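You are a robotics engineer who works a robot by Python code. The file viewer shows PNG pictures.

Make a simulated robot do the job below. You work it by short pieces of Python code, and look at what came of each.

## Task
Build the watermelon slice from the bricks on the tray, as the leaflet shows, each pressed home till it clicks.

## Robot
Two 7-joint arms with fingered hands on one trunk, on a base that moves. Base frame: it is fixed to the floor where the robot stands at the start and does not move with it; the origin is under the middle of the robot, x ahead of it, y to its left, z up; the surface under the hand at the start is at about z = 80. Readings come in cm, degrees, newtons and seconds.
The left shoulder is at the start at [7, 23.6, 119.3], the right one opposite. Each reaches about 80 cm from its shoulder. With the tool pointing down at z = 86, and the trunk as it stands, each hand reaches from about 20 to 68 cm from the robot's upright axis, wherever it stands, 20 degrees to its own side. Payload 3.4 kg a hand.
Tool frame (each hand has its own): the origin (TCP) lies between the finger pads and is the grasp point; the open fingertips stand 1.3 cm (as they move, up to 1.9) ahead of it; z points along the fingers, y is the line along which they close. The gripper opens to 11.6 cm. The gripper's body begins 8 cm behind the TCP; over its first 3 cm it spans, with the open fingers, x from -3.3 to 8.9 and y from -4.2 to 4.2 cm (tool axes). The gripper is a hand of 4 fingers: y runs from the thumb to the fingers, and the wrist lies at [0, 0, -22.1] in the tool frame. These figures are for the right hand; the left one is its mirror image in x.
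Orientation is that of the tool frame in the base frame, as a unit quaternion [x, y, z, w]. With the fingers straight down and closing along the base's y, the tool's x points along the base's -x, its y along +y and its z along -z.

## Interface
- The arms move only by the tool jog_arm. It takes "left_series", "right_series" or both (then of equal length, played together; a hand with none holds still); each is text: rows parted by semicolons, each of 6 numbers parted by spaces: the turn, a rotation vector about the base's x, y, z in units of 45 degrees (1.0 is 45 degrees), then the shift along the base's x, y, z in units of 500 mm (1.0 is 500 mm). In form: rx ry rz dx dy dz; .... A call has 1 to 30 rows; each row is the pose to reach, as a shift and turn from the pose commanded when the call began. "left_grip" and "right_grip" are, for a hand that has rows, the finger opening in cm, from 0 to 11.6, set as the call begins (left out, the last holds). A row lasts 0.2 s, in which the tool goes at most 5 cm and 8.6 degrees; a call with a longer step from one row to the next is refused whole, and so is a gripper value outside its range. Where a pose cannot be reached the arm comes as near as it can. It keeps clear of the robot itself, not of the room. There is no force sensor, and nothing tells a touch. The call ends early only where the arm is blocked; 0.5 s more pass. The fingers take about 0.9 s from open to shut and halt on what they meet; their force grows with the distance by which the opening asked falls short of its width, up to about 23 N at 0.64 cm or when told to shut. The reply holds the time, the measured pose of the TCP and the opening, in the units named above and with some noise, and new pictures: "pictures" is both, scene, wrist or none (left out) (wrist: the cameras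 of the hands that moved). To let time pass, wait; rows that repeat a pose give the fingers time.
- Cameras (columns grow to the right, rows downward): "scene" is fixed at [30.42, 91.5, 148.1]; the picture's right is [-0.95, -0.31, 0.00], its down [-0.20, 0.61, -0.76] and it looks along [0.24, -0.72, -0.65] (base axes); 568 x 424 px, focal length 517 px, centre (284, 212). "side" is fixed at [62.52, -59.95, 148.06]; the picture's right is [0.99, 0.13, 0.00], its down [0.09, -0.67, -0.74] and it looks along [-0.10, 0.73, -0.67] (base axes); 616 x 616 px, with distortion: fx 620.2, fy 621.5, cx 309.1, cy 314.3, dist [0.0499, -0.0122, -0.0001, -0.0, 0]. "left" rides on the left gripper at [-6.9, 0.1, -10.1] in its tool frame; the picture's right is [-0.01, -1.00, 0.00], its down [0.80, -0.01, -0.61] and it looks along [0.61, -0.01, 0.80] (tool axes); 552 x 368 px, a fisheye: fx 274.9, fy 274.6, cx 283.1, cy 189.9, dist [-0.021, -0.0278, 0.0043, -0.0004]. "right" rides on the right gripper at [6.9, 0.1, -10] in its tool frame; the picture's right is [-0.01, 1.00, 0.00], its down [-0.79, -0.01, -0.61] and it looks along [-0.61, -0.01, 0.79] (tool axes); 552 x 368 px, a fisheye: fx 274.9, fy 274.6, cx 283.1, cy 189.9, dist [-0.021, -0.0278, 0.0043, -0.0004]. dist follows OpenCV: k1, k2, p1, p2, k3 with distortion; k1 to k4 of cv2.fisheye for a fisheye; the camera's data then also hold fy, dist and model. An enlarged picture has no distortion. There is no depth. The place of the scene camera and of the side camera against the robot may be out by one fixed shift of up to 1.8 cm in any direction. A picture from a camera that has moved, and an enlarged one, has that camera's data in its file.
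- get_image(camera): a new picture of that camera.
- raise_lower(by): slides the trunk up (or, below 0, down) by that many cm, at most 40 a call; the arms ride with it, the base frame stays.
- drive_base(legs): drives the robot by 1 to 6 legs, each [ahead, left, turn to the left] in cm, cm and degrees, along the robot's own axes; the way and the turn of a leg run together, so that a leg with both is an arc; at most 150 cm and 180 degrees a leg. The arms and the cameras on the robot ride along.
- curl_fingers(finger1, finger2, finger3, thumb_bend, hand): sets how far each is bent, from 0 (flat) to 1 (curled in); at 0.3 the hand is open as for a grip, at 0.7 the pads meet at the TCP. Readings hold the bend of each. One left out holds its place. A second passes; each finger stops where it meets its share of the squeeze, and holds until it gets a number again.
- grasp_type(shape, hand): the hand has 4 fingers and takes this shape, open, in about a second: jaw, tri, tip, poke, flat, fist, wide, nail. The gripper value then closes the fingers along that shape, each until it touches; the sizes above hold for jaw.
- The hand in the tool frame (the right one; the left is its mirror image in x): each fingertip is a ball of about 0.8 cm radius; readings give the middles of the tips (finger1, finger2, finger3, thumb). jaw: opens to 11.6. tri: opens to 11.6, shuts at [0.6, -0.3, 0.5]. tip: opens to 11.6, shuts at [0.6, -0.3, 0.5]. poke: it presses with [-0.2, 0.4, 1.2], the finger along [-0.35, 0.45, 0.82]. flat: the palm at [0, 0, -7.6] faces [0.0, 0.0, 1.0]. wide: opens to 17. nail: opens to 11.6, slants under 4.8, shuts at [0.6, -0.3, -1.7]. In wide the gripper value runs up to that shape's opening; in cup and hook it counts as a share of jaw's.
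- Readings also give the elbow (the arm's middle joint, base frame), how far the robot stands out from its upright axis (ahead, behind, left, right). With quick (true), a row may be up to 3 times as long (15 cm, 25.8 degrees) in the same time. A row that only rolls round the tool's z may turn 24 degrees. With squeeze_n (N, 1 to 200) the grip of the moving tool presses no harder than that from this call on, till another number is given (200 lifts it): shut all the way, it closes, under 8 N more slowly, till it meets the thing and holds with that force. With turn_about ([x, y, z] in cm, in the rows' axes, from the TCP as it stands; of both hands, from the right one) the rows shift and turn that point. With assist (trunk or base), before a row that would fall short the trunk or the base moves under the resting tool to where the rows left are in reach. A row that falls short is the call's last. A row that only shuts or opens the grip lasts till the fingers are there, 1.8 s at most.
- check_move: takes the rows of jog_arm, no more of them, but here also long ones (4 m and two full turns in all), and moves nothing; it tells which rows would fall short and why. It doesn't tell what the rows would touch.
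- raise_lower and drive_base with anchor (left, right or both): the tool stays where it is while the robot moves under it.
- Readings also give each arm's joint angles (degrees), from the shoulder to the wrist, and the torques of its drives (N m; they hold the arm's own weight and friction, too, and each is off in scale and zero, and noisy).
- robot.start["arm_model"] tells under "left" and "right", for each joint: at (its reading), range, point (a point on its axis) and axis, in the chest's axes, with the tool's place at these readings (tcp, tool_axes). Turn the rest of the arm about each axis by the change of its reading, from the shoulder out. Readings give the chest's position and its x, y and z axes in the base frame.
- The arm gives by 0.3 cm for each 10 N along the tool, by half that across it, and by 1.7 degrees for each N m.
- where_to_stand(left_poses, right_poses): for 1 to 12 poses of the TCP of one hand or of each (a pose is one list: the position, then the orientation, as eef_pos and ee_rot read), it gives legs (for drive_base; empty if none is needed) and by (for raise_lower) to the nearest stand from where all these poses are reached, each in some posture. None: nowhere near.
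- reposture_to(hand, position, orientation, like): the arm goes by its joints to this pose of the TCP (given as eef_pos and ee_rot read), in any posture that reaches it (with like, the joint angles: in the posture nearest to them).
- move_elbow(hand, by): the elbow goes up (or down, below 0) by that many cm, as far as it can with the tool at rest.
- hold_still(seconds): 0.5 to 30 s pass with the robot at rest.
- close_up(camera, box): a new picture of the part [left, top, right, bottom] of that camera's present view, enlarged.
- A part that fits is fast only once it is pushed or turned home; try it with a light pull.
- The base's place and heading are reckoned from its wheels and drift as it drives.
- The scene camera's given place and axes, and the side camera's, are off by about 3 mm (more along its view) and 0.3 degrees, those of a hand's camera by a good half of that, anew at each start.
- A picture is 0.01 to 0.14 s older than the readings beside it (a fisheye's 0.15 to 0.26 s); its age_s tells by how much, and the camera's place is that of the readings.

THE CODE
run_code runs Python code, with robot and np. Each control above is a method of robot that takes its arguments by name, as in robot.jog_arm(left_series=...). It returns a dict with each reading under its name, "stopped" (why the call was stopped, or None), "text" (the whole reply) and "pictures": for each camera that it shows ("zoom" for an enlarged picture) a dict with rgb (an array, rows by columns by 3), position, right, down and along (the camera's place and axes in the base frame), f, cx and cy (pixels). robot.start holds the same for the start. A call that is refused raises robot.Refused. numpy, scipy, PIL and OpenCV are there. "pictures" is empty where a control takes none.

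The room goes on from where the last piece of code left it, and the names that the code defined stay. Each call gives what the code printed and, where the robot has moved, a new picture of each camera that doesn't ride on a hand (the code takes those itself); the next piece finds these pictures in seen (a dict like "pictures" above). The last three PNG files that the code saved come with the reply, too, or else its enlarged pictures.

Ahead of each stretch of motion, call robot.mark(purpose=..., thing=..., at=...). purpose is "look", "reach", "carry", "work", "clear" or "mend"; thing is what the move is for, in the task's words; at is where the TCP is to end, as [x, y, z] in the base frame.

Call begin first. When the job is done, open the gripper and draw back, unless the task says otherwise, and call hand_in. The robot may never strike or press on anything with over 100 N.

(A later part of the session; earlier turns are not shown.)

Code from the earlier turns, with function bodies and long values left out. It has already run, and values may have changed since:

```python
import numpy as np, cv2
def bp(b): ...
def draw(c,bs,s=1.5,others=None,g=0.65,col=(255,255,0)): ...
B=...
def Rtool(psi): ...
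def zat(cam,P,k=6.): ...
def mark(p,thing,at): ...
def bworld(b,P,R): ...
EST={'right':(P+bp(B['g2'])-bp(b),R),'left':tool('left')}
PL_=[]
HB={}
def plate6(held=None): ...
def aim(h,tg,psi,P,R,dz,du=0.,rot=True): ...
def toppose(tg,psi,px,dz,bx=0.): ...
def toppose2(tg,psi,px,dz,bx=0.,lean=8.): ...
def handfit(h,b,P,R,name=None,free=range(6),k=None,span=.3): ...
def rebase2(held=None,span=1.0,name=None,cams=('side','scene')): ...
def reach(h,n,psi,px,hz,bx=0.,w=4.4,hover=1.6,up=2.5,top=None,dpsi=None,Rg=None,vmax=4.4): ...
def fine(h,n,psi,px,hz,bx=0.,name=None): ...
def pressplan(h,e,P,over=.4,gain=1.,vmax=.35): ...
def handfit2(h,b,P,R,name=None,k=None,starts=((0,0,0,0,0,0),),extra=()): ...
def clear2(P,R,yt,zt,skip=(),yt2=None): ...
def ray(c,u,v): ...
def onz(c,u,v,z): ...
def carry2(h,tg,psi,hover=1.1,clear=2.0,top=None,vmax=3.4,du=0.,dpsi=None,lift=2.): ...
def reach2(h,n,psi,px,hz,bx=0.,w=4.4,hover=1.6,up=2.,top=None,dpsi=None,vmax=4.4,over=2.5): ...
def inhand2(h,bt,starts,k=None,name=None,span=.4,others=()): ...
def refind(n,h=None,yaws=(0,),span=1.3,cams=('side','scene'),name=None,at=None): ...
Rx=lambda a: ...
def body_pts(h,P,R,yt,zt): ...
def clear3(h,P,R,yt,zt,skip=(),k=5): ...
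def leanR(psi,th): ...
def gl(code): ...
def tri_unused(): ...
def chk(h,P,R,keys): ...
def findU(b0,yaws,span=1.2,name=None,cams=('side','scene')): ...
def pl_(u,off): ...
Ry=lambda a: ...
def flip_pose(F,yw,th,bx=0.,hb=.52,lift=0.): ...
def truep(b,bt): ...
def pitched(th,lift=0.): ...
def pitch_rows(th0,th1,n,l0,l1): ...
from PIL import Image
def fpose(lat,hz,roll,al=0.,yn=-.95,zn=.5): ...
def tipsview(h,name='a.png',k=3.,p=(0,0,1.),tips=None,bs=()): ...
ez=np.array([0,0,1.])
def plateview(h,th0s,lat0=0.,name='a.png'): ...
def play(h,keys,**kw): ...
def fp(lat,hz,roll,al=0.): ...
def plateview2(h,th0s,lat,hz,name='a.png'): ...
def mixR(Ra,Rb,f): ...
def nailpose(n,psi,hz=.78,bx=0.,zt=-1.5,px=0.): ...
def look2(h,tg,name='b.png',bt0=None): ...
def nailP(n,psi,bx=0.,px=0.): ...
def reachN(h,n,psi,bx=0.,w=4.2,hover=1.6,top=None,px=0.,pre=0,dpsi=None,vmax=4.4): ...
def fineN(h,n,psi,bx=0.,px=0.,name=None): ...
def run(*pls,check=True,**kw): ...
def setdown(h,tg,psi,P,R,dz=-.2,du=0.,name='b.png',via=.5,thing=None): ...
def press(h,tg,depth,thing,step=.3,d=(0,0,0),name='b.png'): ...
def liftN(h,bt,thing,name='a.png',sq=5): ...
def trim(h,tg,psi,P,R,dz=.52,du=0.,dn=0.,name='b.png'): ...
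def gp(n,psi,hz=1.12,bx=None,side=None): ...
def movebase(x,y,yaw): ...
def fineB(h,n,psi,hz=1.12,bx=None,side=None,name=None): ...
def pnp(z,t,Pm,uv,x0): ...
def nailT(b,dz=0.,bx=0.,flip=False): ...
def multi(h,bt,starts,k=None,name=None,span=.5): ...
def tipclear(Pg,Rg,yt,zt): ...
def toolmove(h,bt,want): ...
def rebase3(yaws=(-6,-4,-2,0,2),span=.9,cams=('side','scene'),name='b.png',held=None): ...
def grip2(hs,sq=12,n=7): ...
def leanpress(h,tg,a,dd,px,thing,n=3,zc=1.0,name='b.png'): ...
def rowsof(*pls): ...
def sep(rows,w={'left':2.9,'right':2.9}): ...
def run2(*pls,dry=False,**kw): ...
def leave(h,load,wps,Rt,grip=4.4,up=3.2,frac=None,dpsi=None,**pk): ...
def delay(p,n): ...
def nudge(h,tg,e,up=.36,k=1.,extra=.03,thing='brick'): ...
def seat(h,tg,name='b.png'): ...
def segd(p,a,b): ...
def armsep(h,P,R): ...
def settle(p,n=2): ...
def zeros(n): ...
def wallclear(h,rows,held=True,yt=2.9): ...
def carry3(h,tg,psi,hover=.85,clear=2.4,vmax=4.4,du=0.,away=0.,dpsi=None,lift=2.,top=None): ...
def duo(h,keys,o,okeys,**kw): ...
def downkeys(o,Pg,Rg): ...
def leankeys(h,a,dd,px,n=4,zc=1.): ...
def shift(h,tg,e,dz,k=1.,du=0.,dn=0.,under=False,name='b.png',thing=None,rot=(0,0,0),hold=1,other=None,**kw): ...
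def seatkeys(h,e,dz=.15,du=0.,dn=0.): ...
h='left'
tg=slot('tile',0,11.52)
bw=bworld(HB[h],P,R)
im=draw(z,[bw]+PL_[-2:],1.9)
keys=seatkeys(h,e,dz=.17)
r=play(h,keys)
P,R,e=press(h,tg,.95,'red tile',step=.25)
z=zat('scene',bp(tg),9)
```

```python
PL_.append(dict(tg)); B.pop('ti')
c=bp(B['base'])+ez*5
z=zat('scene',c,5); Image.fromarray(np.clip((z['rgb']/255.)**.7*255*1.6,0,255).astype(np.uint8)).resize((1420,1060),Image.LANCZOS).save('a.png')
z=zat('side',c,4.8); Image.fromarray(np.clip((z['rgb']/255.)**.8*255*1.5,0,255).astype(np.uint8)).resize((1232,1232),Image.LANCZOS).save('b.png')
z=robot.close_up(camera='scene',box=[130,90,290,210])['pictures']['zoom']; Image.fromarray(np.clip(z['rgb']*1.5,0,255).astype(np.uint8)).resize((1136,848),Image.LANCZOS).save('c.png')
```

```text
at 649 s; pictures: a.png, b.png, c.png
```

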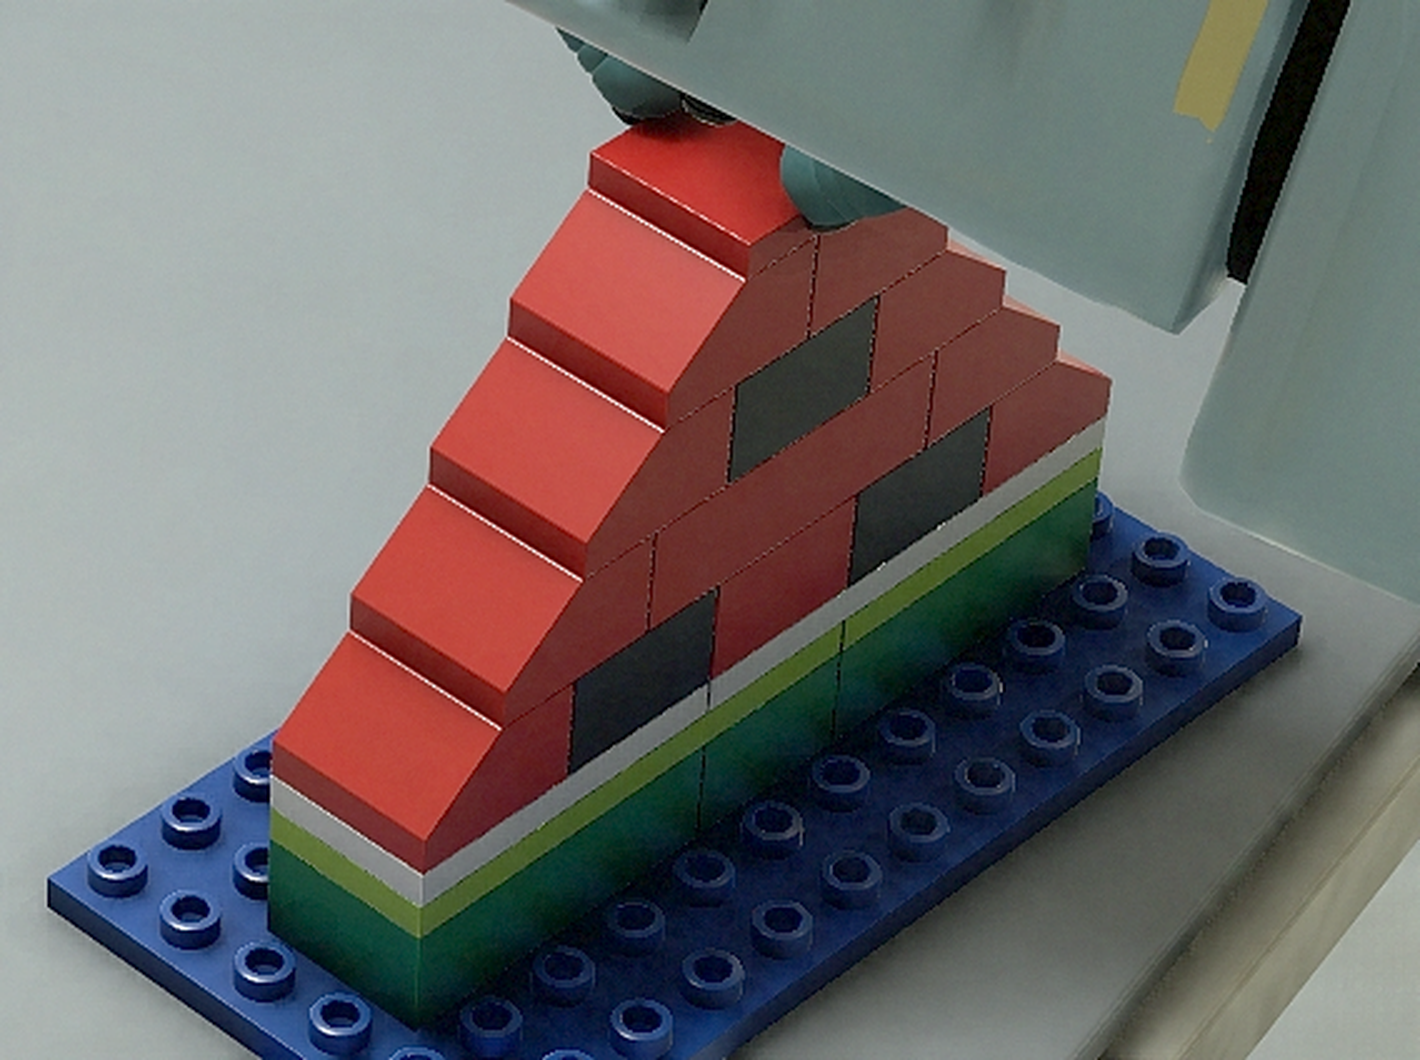

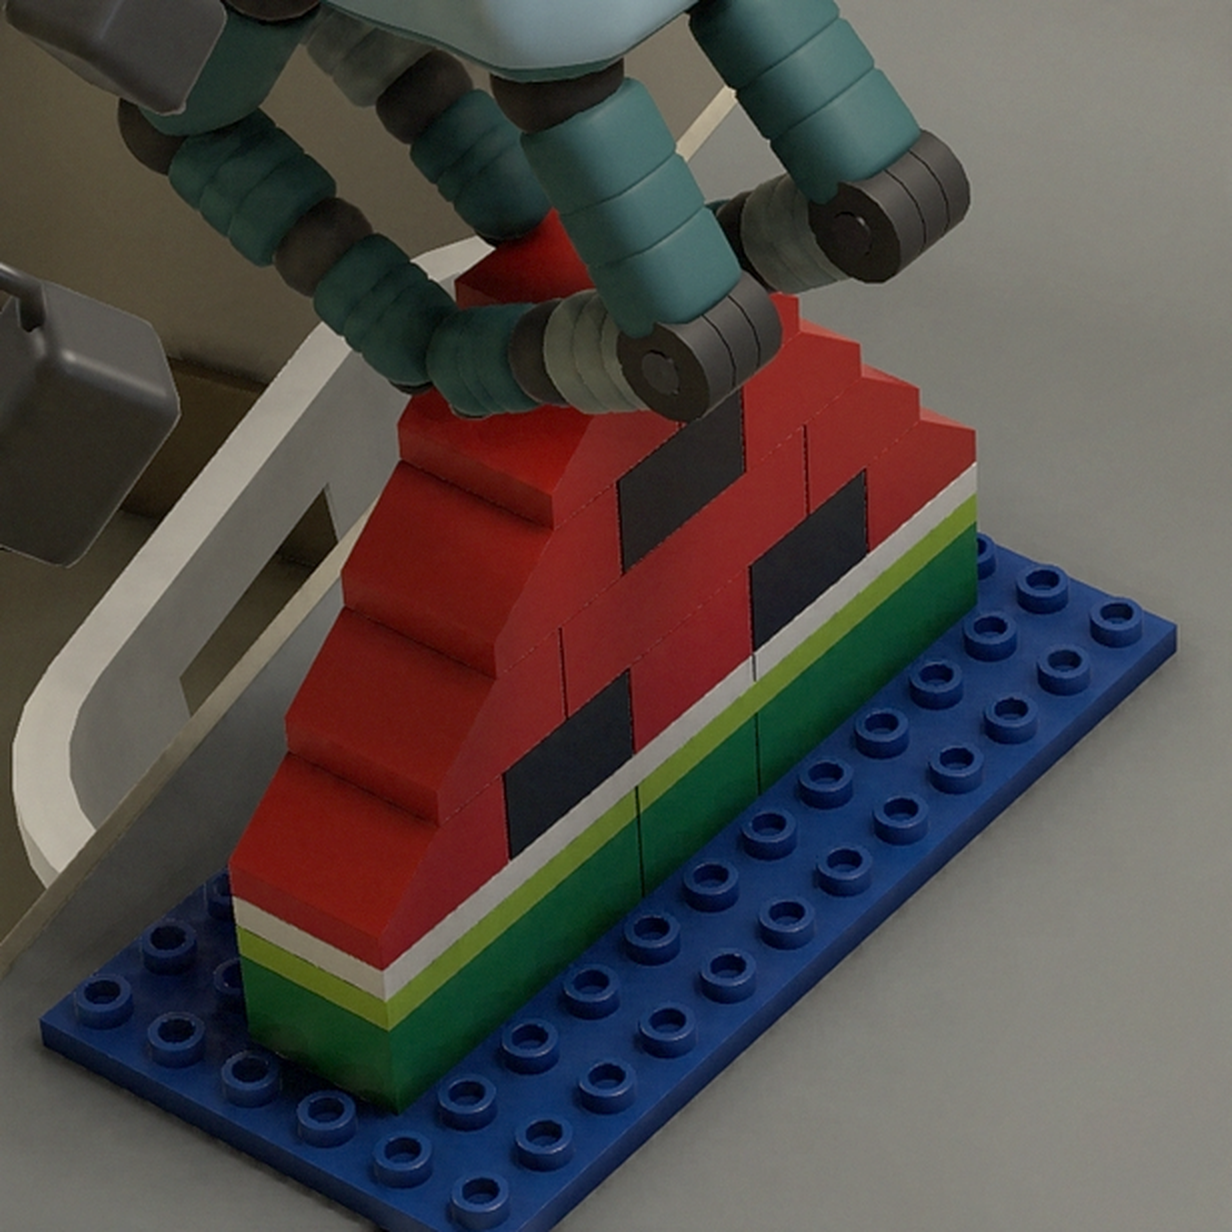

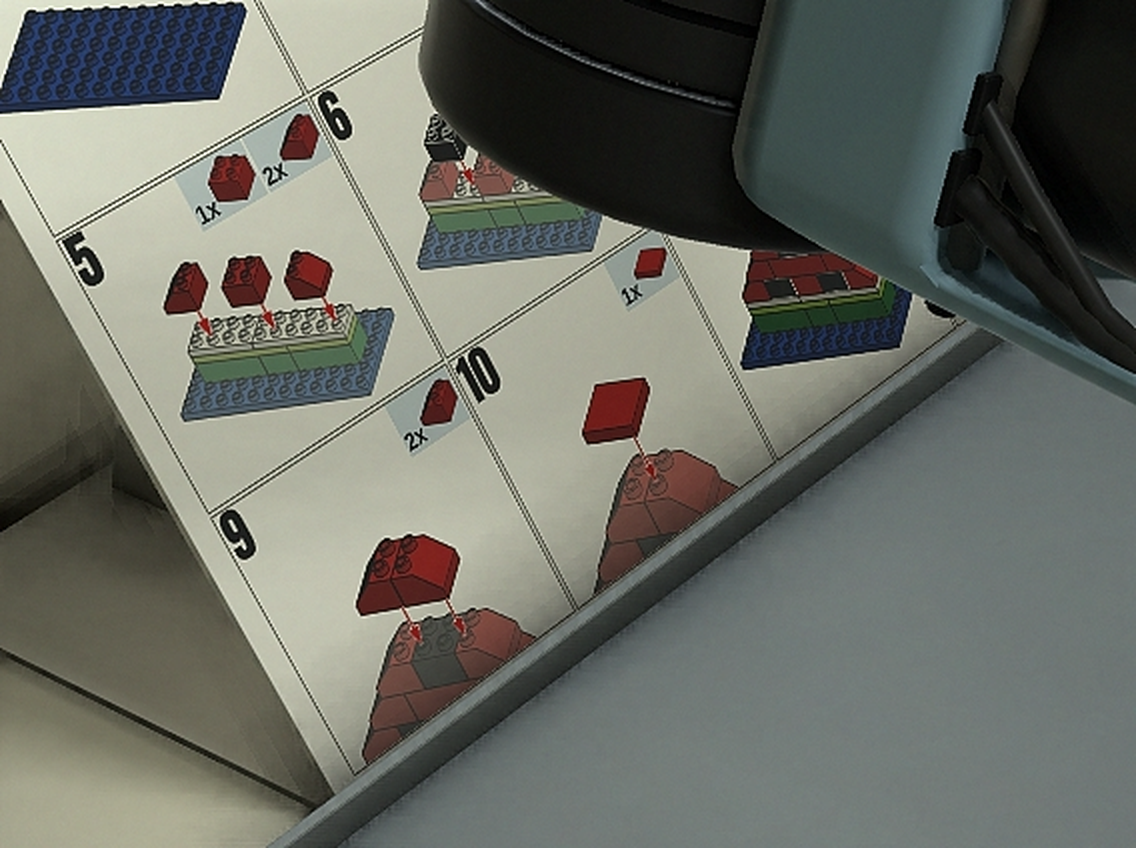

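```python
Pc,Rc=EST['left']; rest=np.array([48.,35.,99.])
mark('clear','red tile',rest)
play('left',[(Pc+ez*.33,Rc),(Pc+ez*.62,Rc)])
pl=leave('left',.25,[rest],Rtool(-100),up=4.2,grip=7.0); pl['post']=0
rows=run2(pl,dry=True)
for w,d in rows['left']: print((EST['left'][0]+d).round(1),np.degrees(w).round(1))
r=run2(pl); print(r['left_fingertips'],r['right_gripper_width'])
rebase2(span=.6,name='c.png')
c=bp(B['base'])+ez*5.5
z=zat('side',c,4.8); Image.fromarray(np.clip((z['rgb']/255.)**.8*255*1.5,0,255).astype(np.uint8)).resize((1232,1232),Image.LANCZOS).save('b.png')
z=zat('side',bp(tg),12); Image.fromarray(np.clip((z['rgb']/255.)**.8*255*1.5,0,255).astype(np.uint8)).resize((1000,1000),Image.LANCZOS).save('a.png')
```

```text
10 rows, sep [11.7, 11.7, 12.1, 14.6, 18.5, 22.4, 26.3, 30.2, 33.5, 34.7] every row is in reach
left fingertips at the last pose, as now bent (base frame): [[48.5, 33.0, 100.8], [50.2, 36.5, 100.7], [46.7, 37.1, 100.7], [47.2, 33.2, 100.8]]
[44.6 12.7 92.1] [0. 0. 0.]
[44.6 12.7 92.2] [0. 0. 0.]
[44.6 12.7 94.4] [0. 0. 0.]
[44.9 14.7 96.7] [-0.   0.   1.6]
[45.5 18.7 97.1] [-0.1  0.1  4.7]
[46.1 22.6 97.6] [-0.2  0.1  7.8]
[46.7 26.5 98. ] [-0.2  0.2 11. ]
[47.3 30.5 98.5] [-0.3  0.2 14.1]
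[47.8 33.8 98.9] [-0.3  0.2 16.7]
[48. 35. 99.] [-0.4  0.3 17.7]
left 10 rows t=652.3 sep 11.7 read-est [ 0.27 -0.12 -0.12] [-0.16  0.01 -0.07] w 7.02
[[-1.98, 4.27, 0.28], [1.9, 4.31, 0.3], [1.86, -4.26, 0.32], [-1.83, -4.31, 0.22]] 4.69
 plate moved [-0.    -0.008  0.   ] 0.0 [(1066, 1132), (320, 1133)]
at 652 s; pictures: scene, side, c.png, b.png, a.png
```

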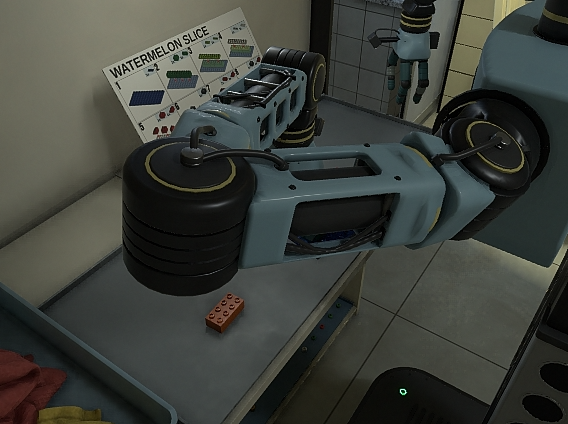

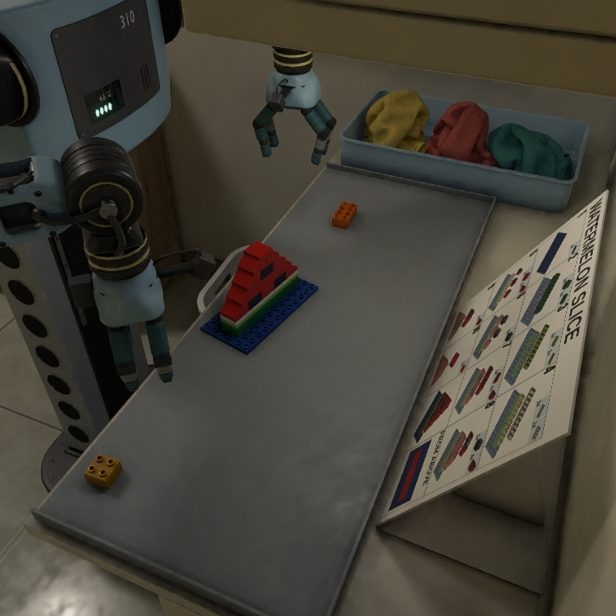

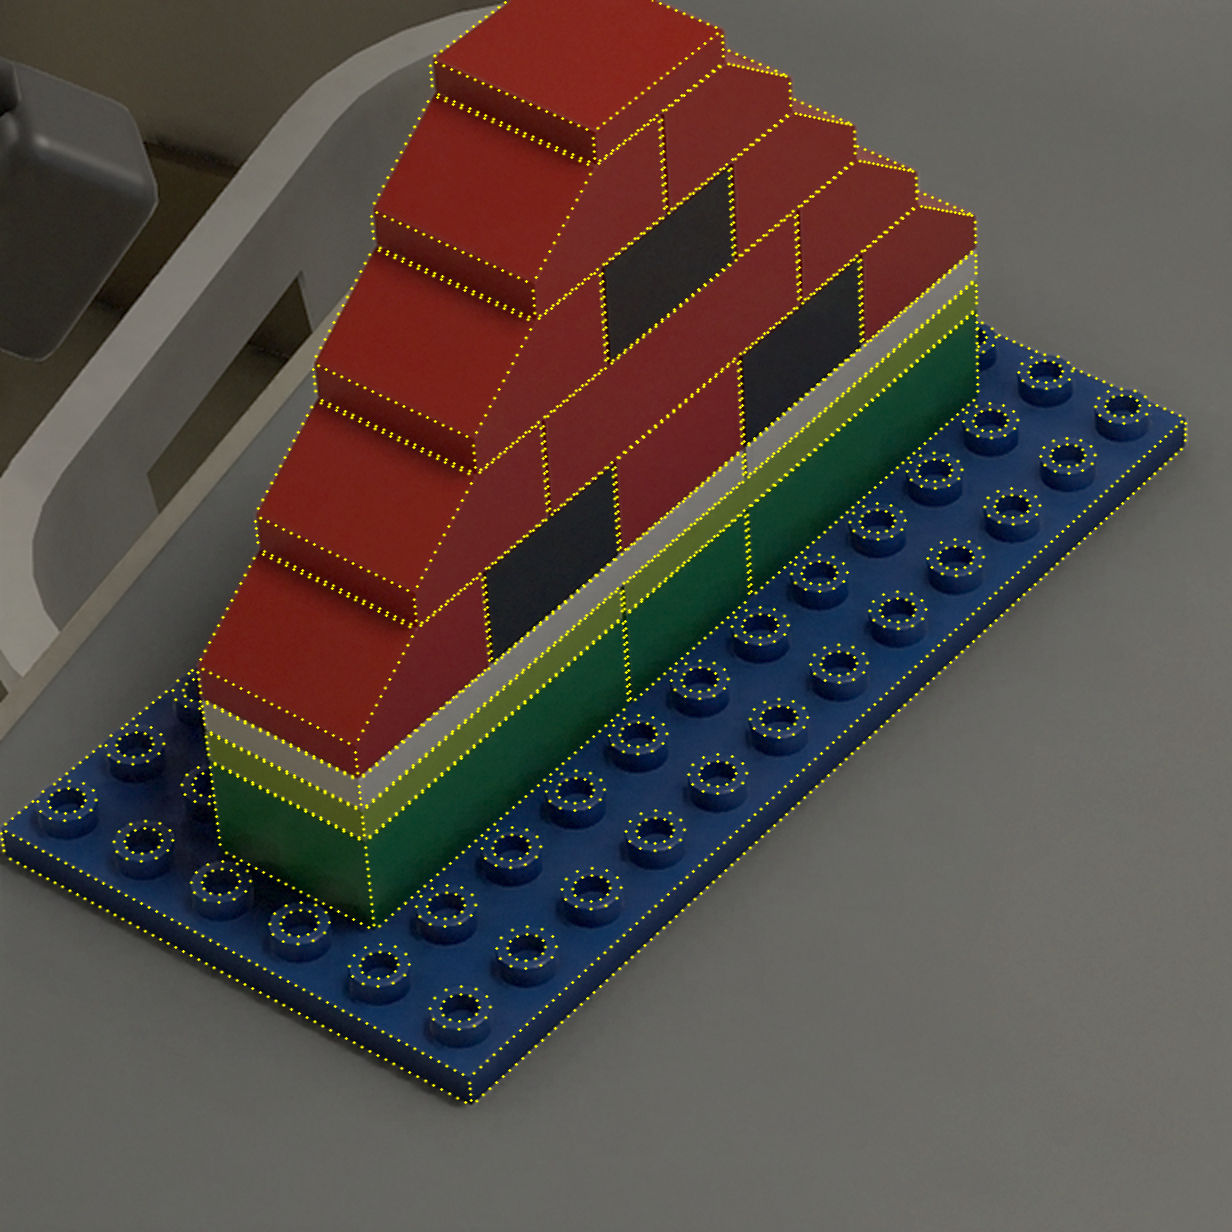

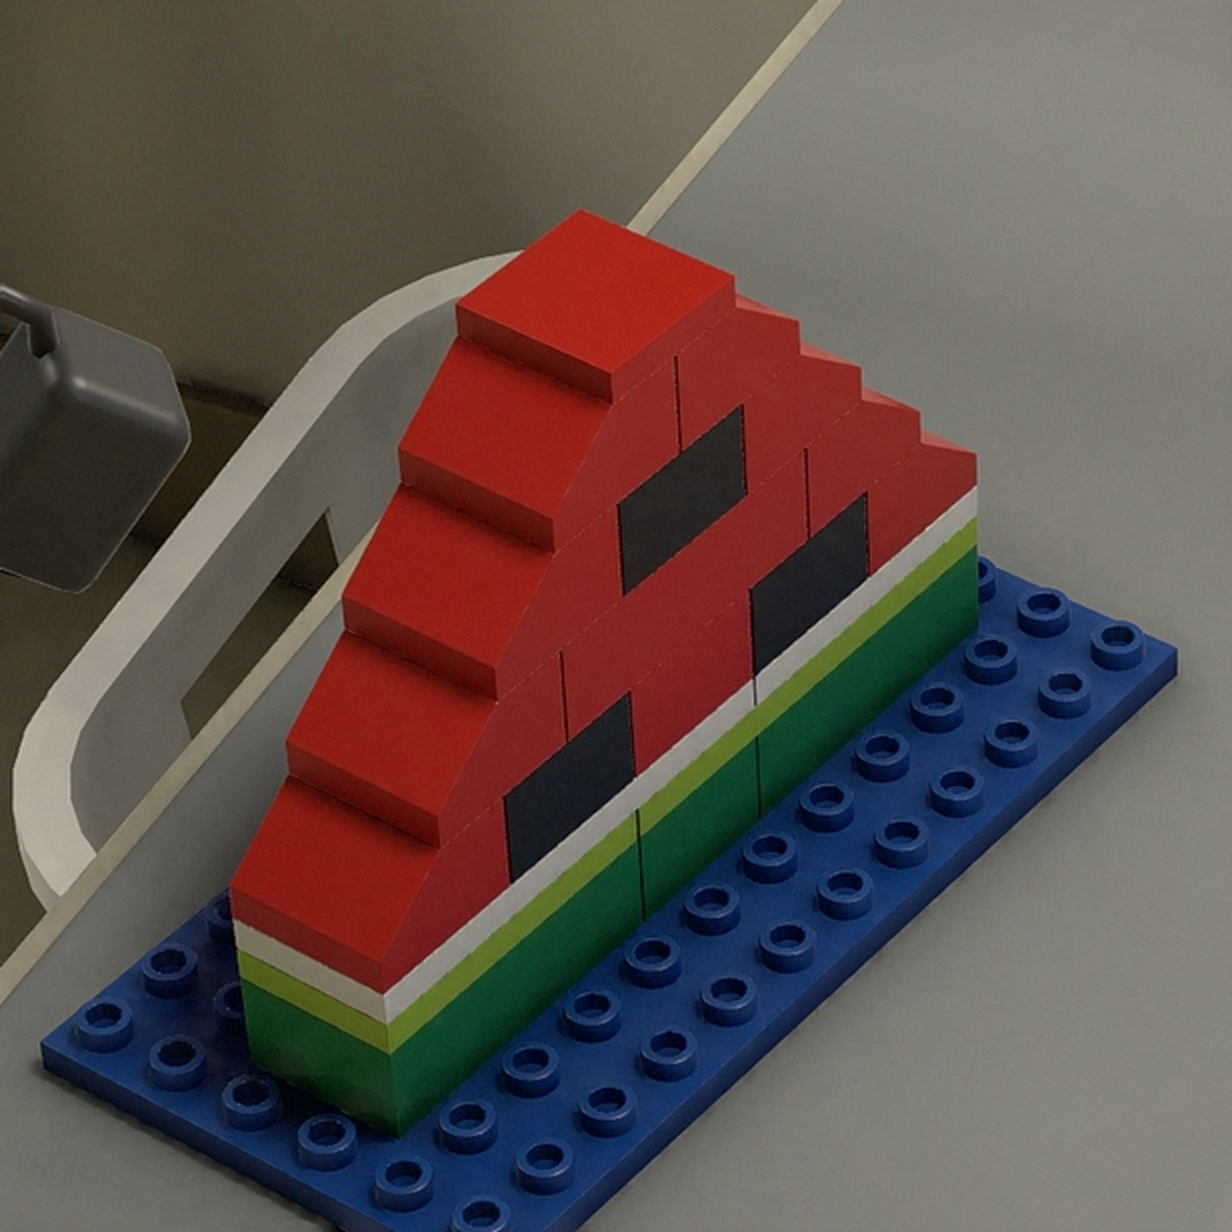

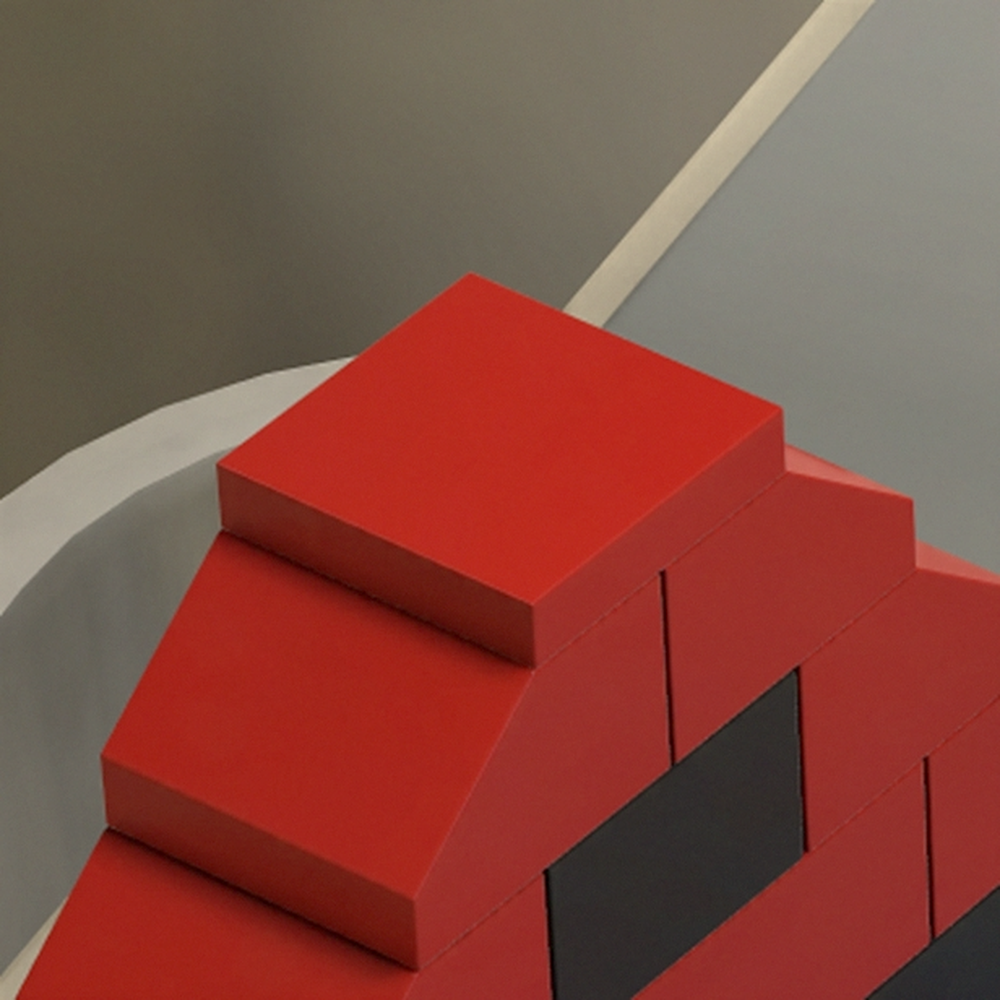

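```python
z=robot.close_up(camera='scene',box=[150,10,270,100])['pictures']['zoom']; Image.fromarray(np.clip(z['rgb']*1.5,0,255).astype(np.uint8)).resize((1420,1060),Image.LANCZOS).save('a.png')
z=robot.close_up(camera='side',box=[385,375,525,515])['pictures']['zoom']; Image.fromarray(np.clip(z['rgb']*1.4,0,255).astype(np.uint8)).rotate(115,expand=True,resample=Image.BICUBIC).resize((1300,1300),Image.LANCZOS).save('b.png')
refind('or',span=.5); refind('ye',span=.5,cams=('side',))
print(B['base'],len(PL_))
```

```text
or moved [ 0.01 -0.    0.  ] 0.0 [(368, 395), (382, 408)]
ye moved [ 0. -0.  0.] -0.1 [(227, 252)]
{'t': 'base', 'x': np.float64(45.458346950796326), 'y': np.float64(14.305507718836484), 'yaw': np.float64(62.44120183522262), 'z': np.float64(80.95826827239769)} 21
at 652 s; pictures: a.png, b.png
```

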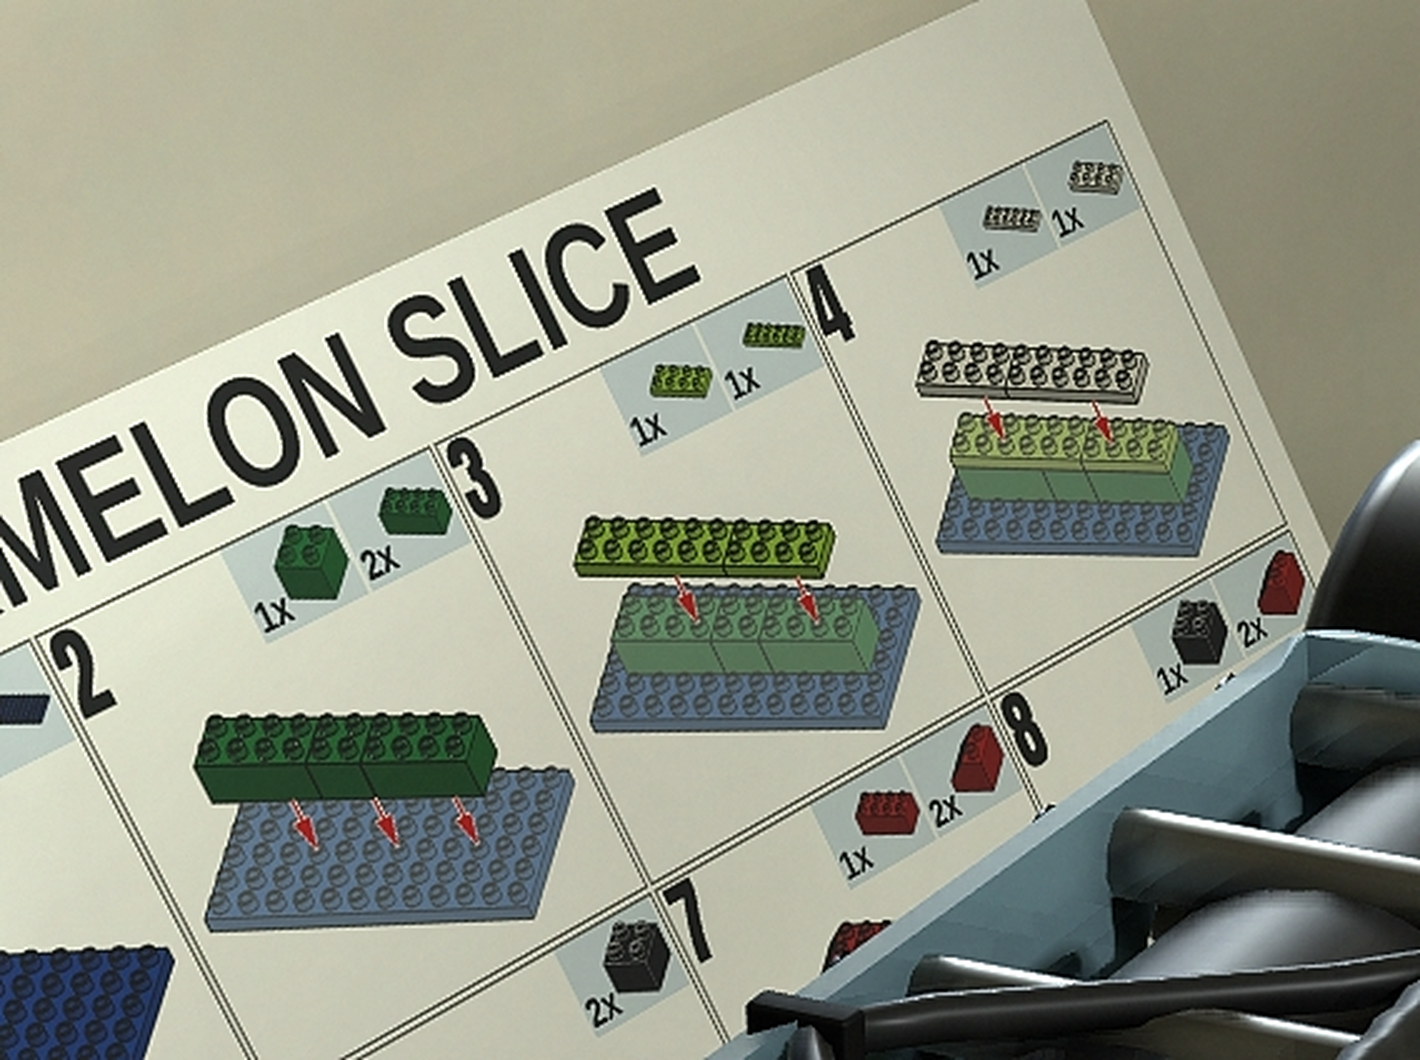

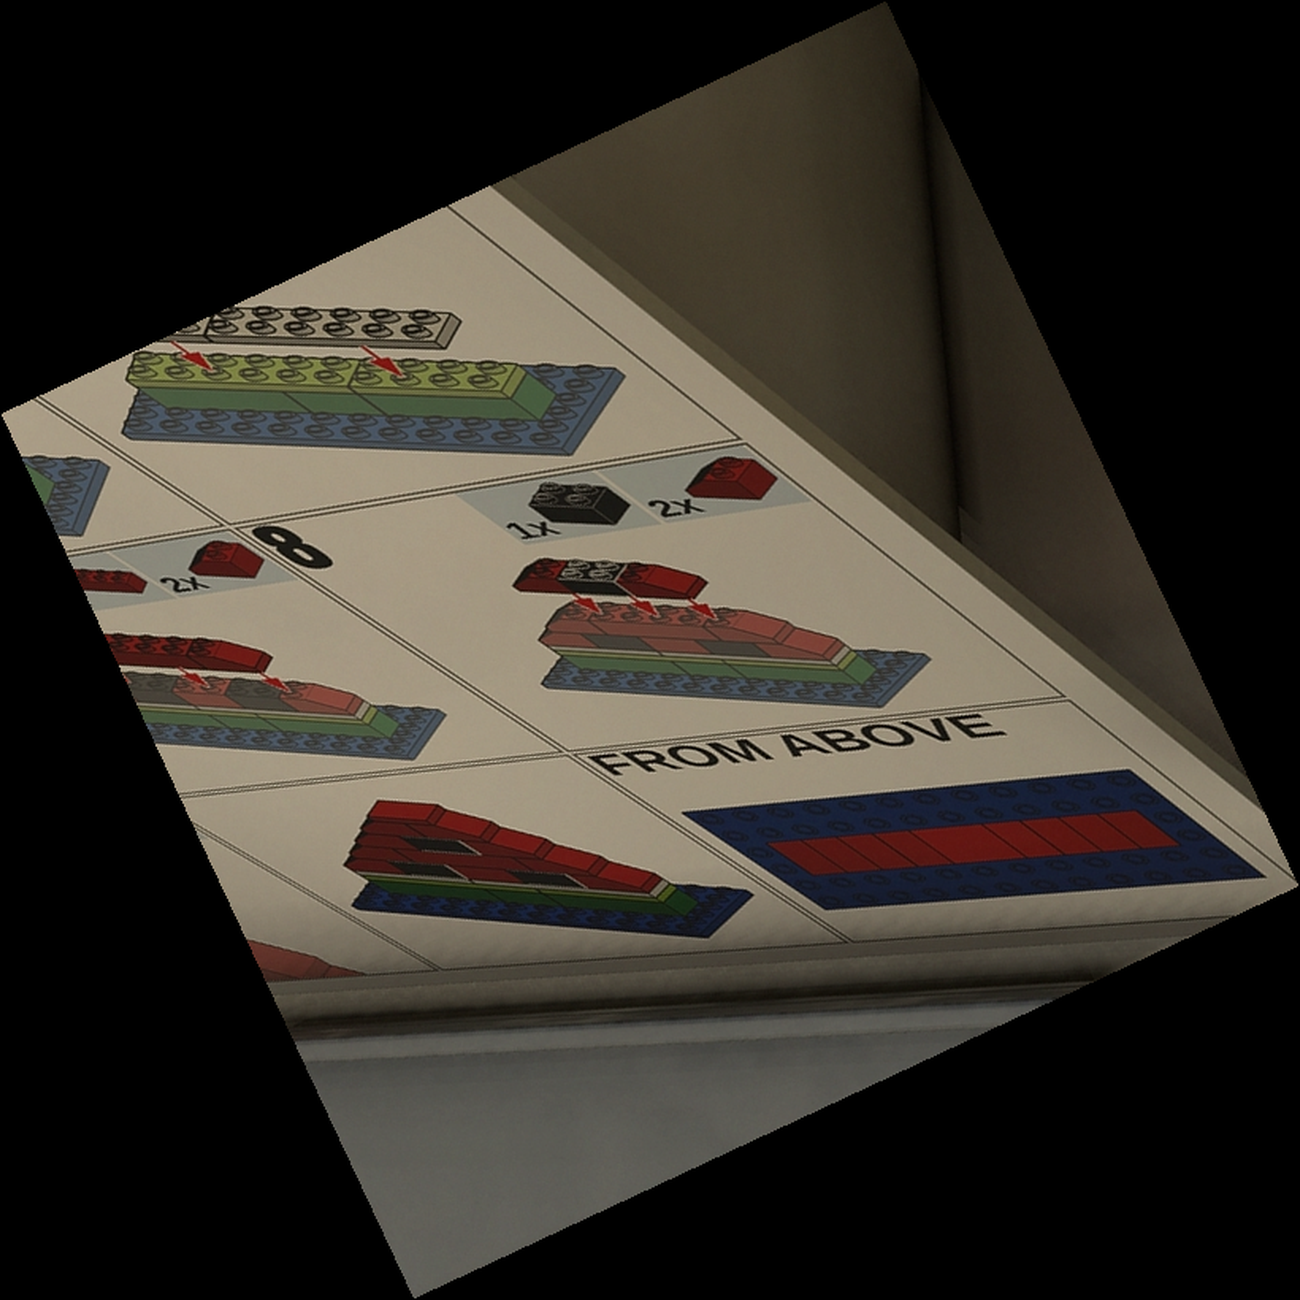

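Request:
hand_in()

```text
Handed in.
```

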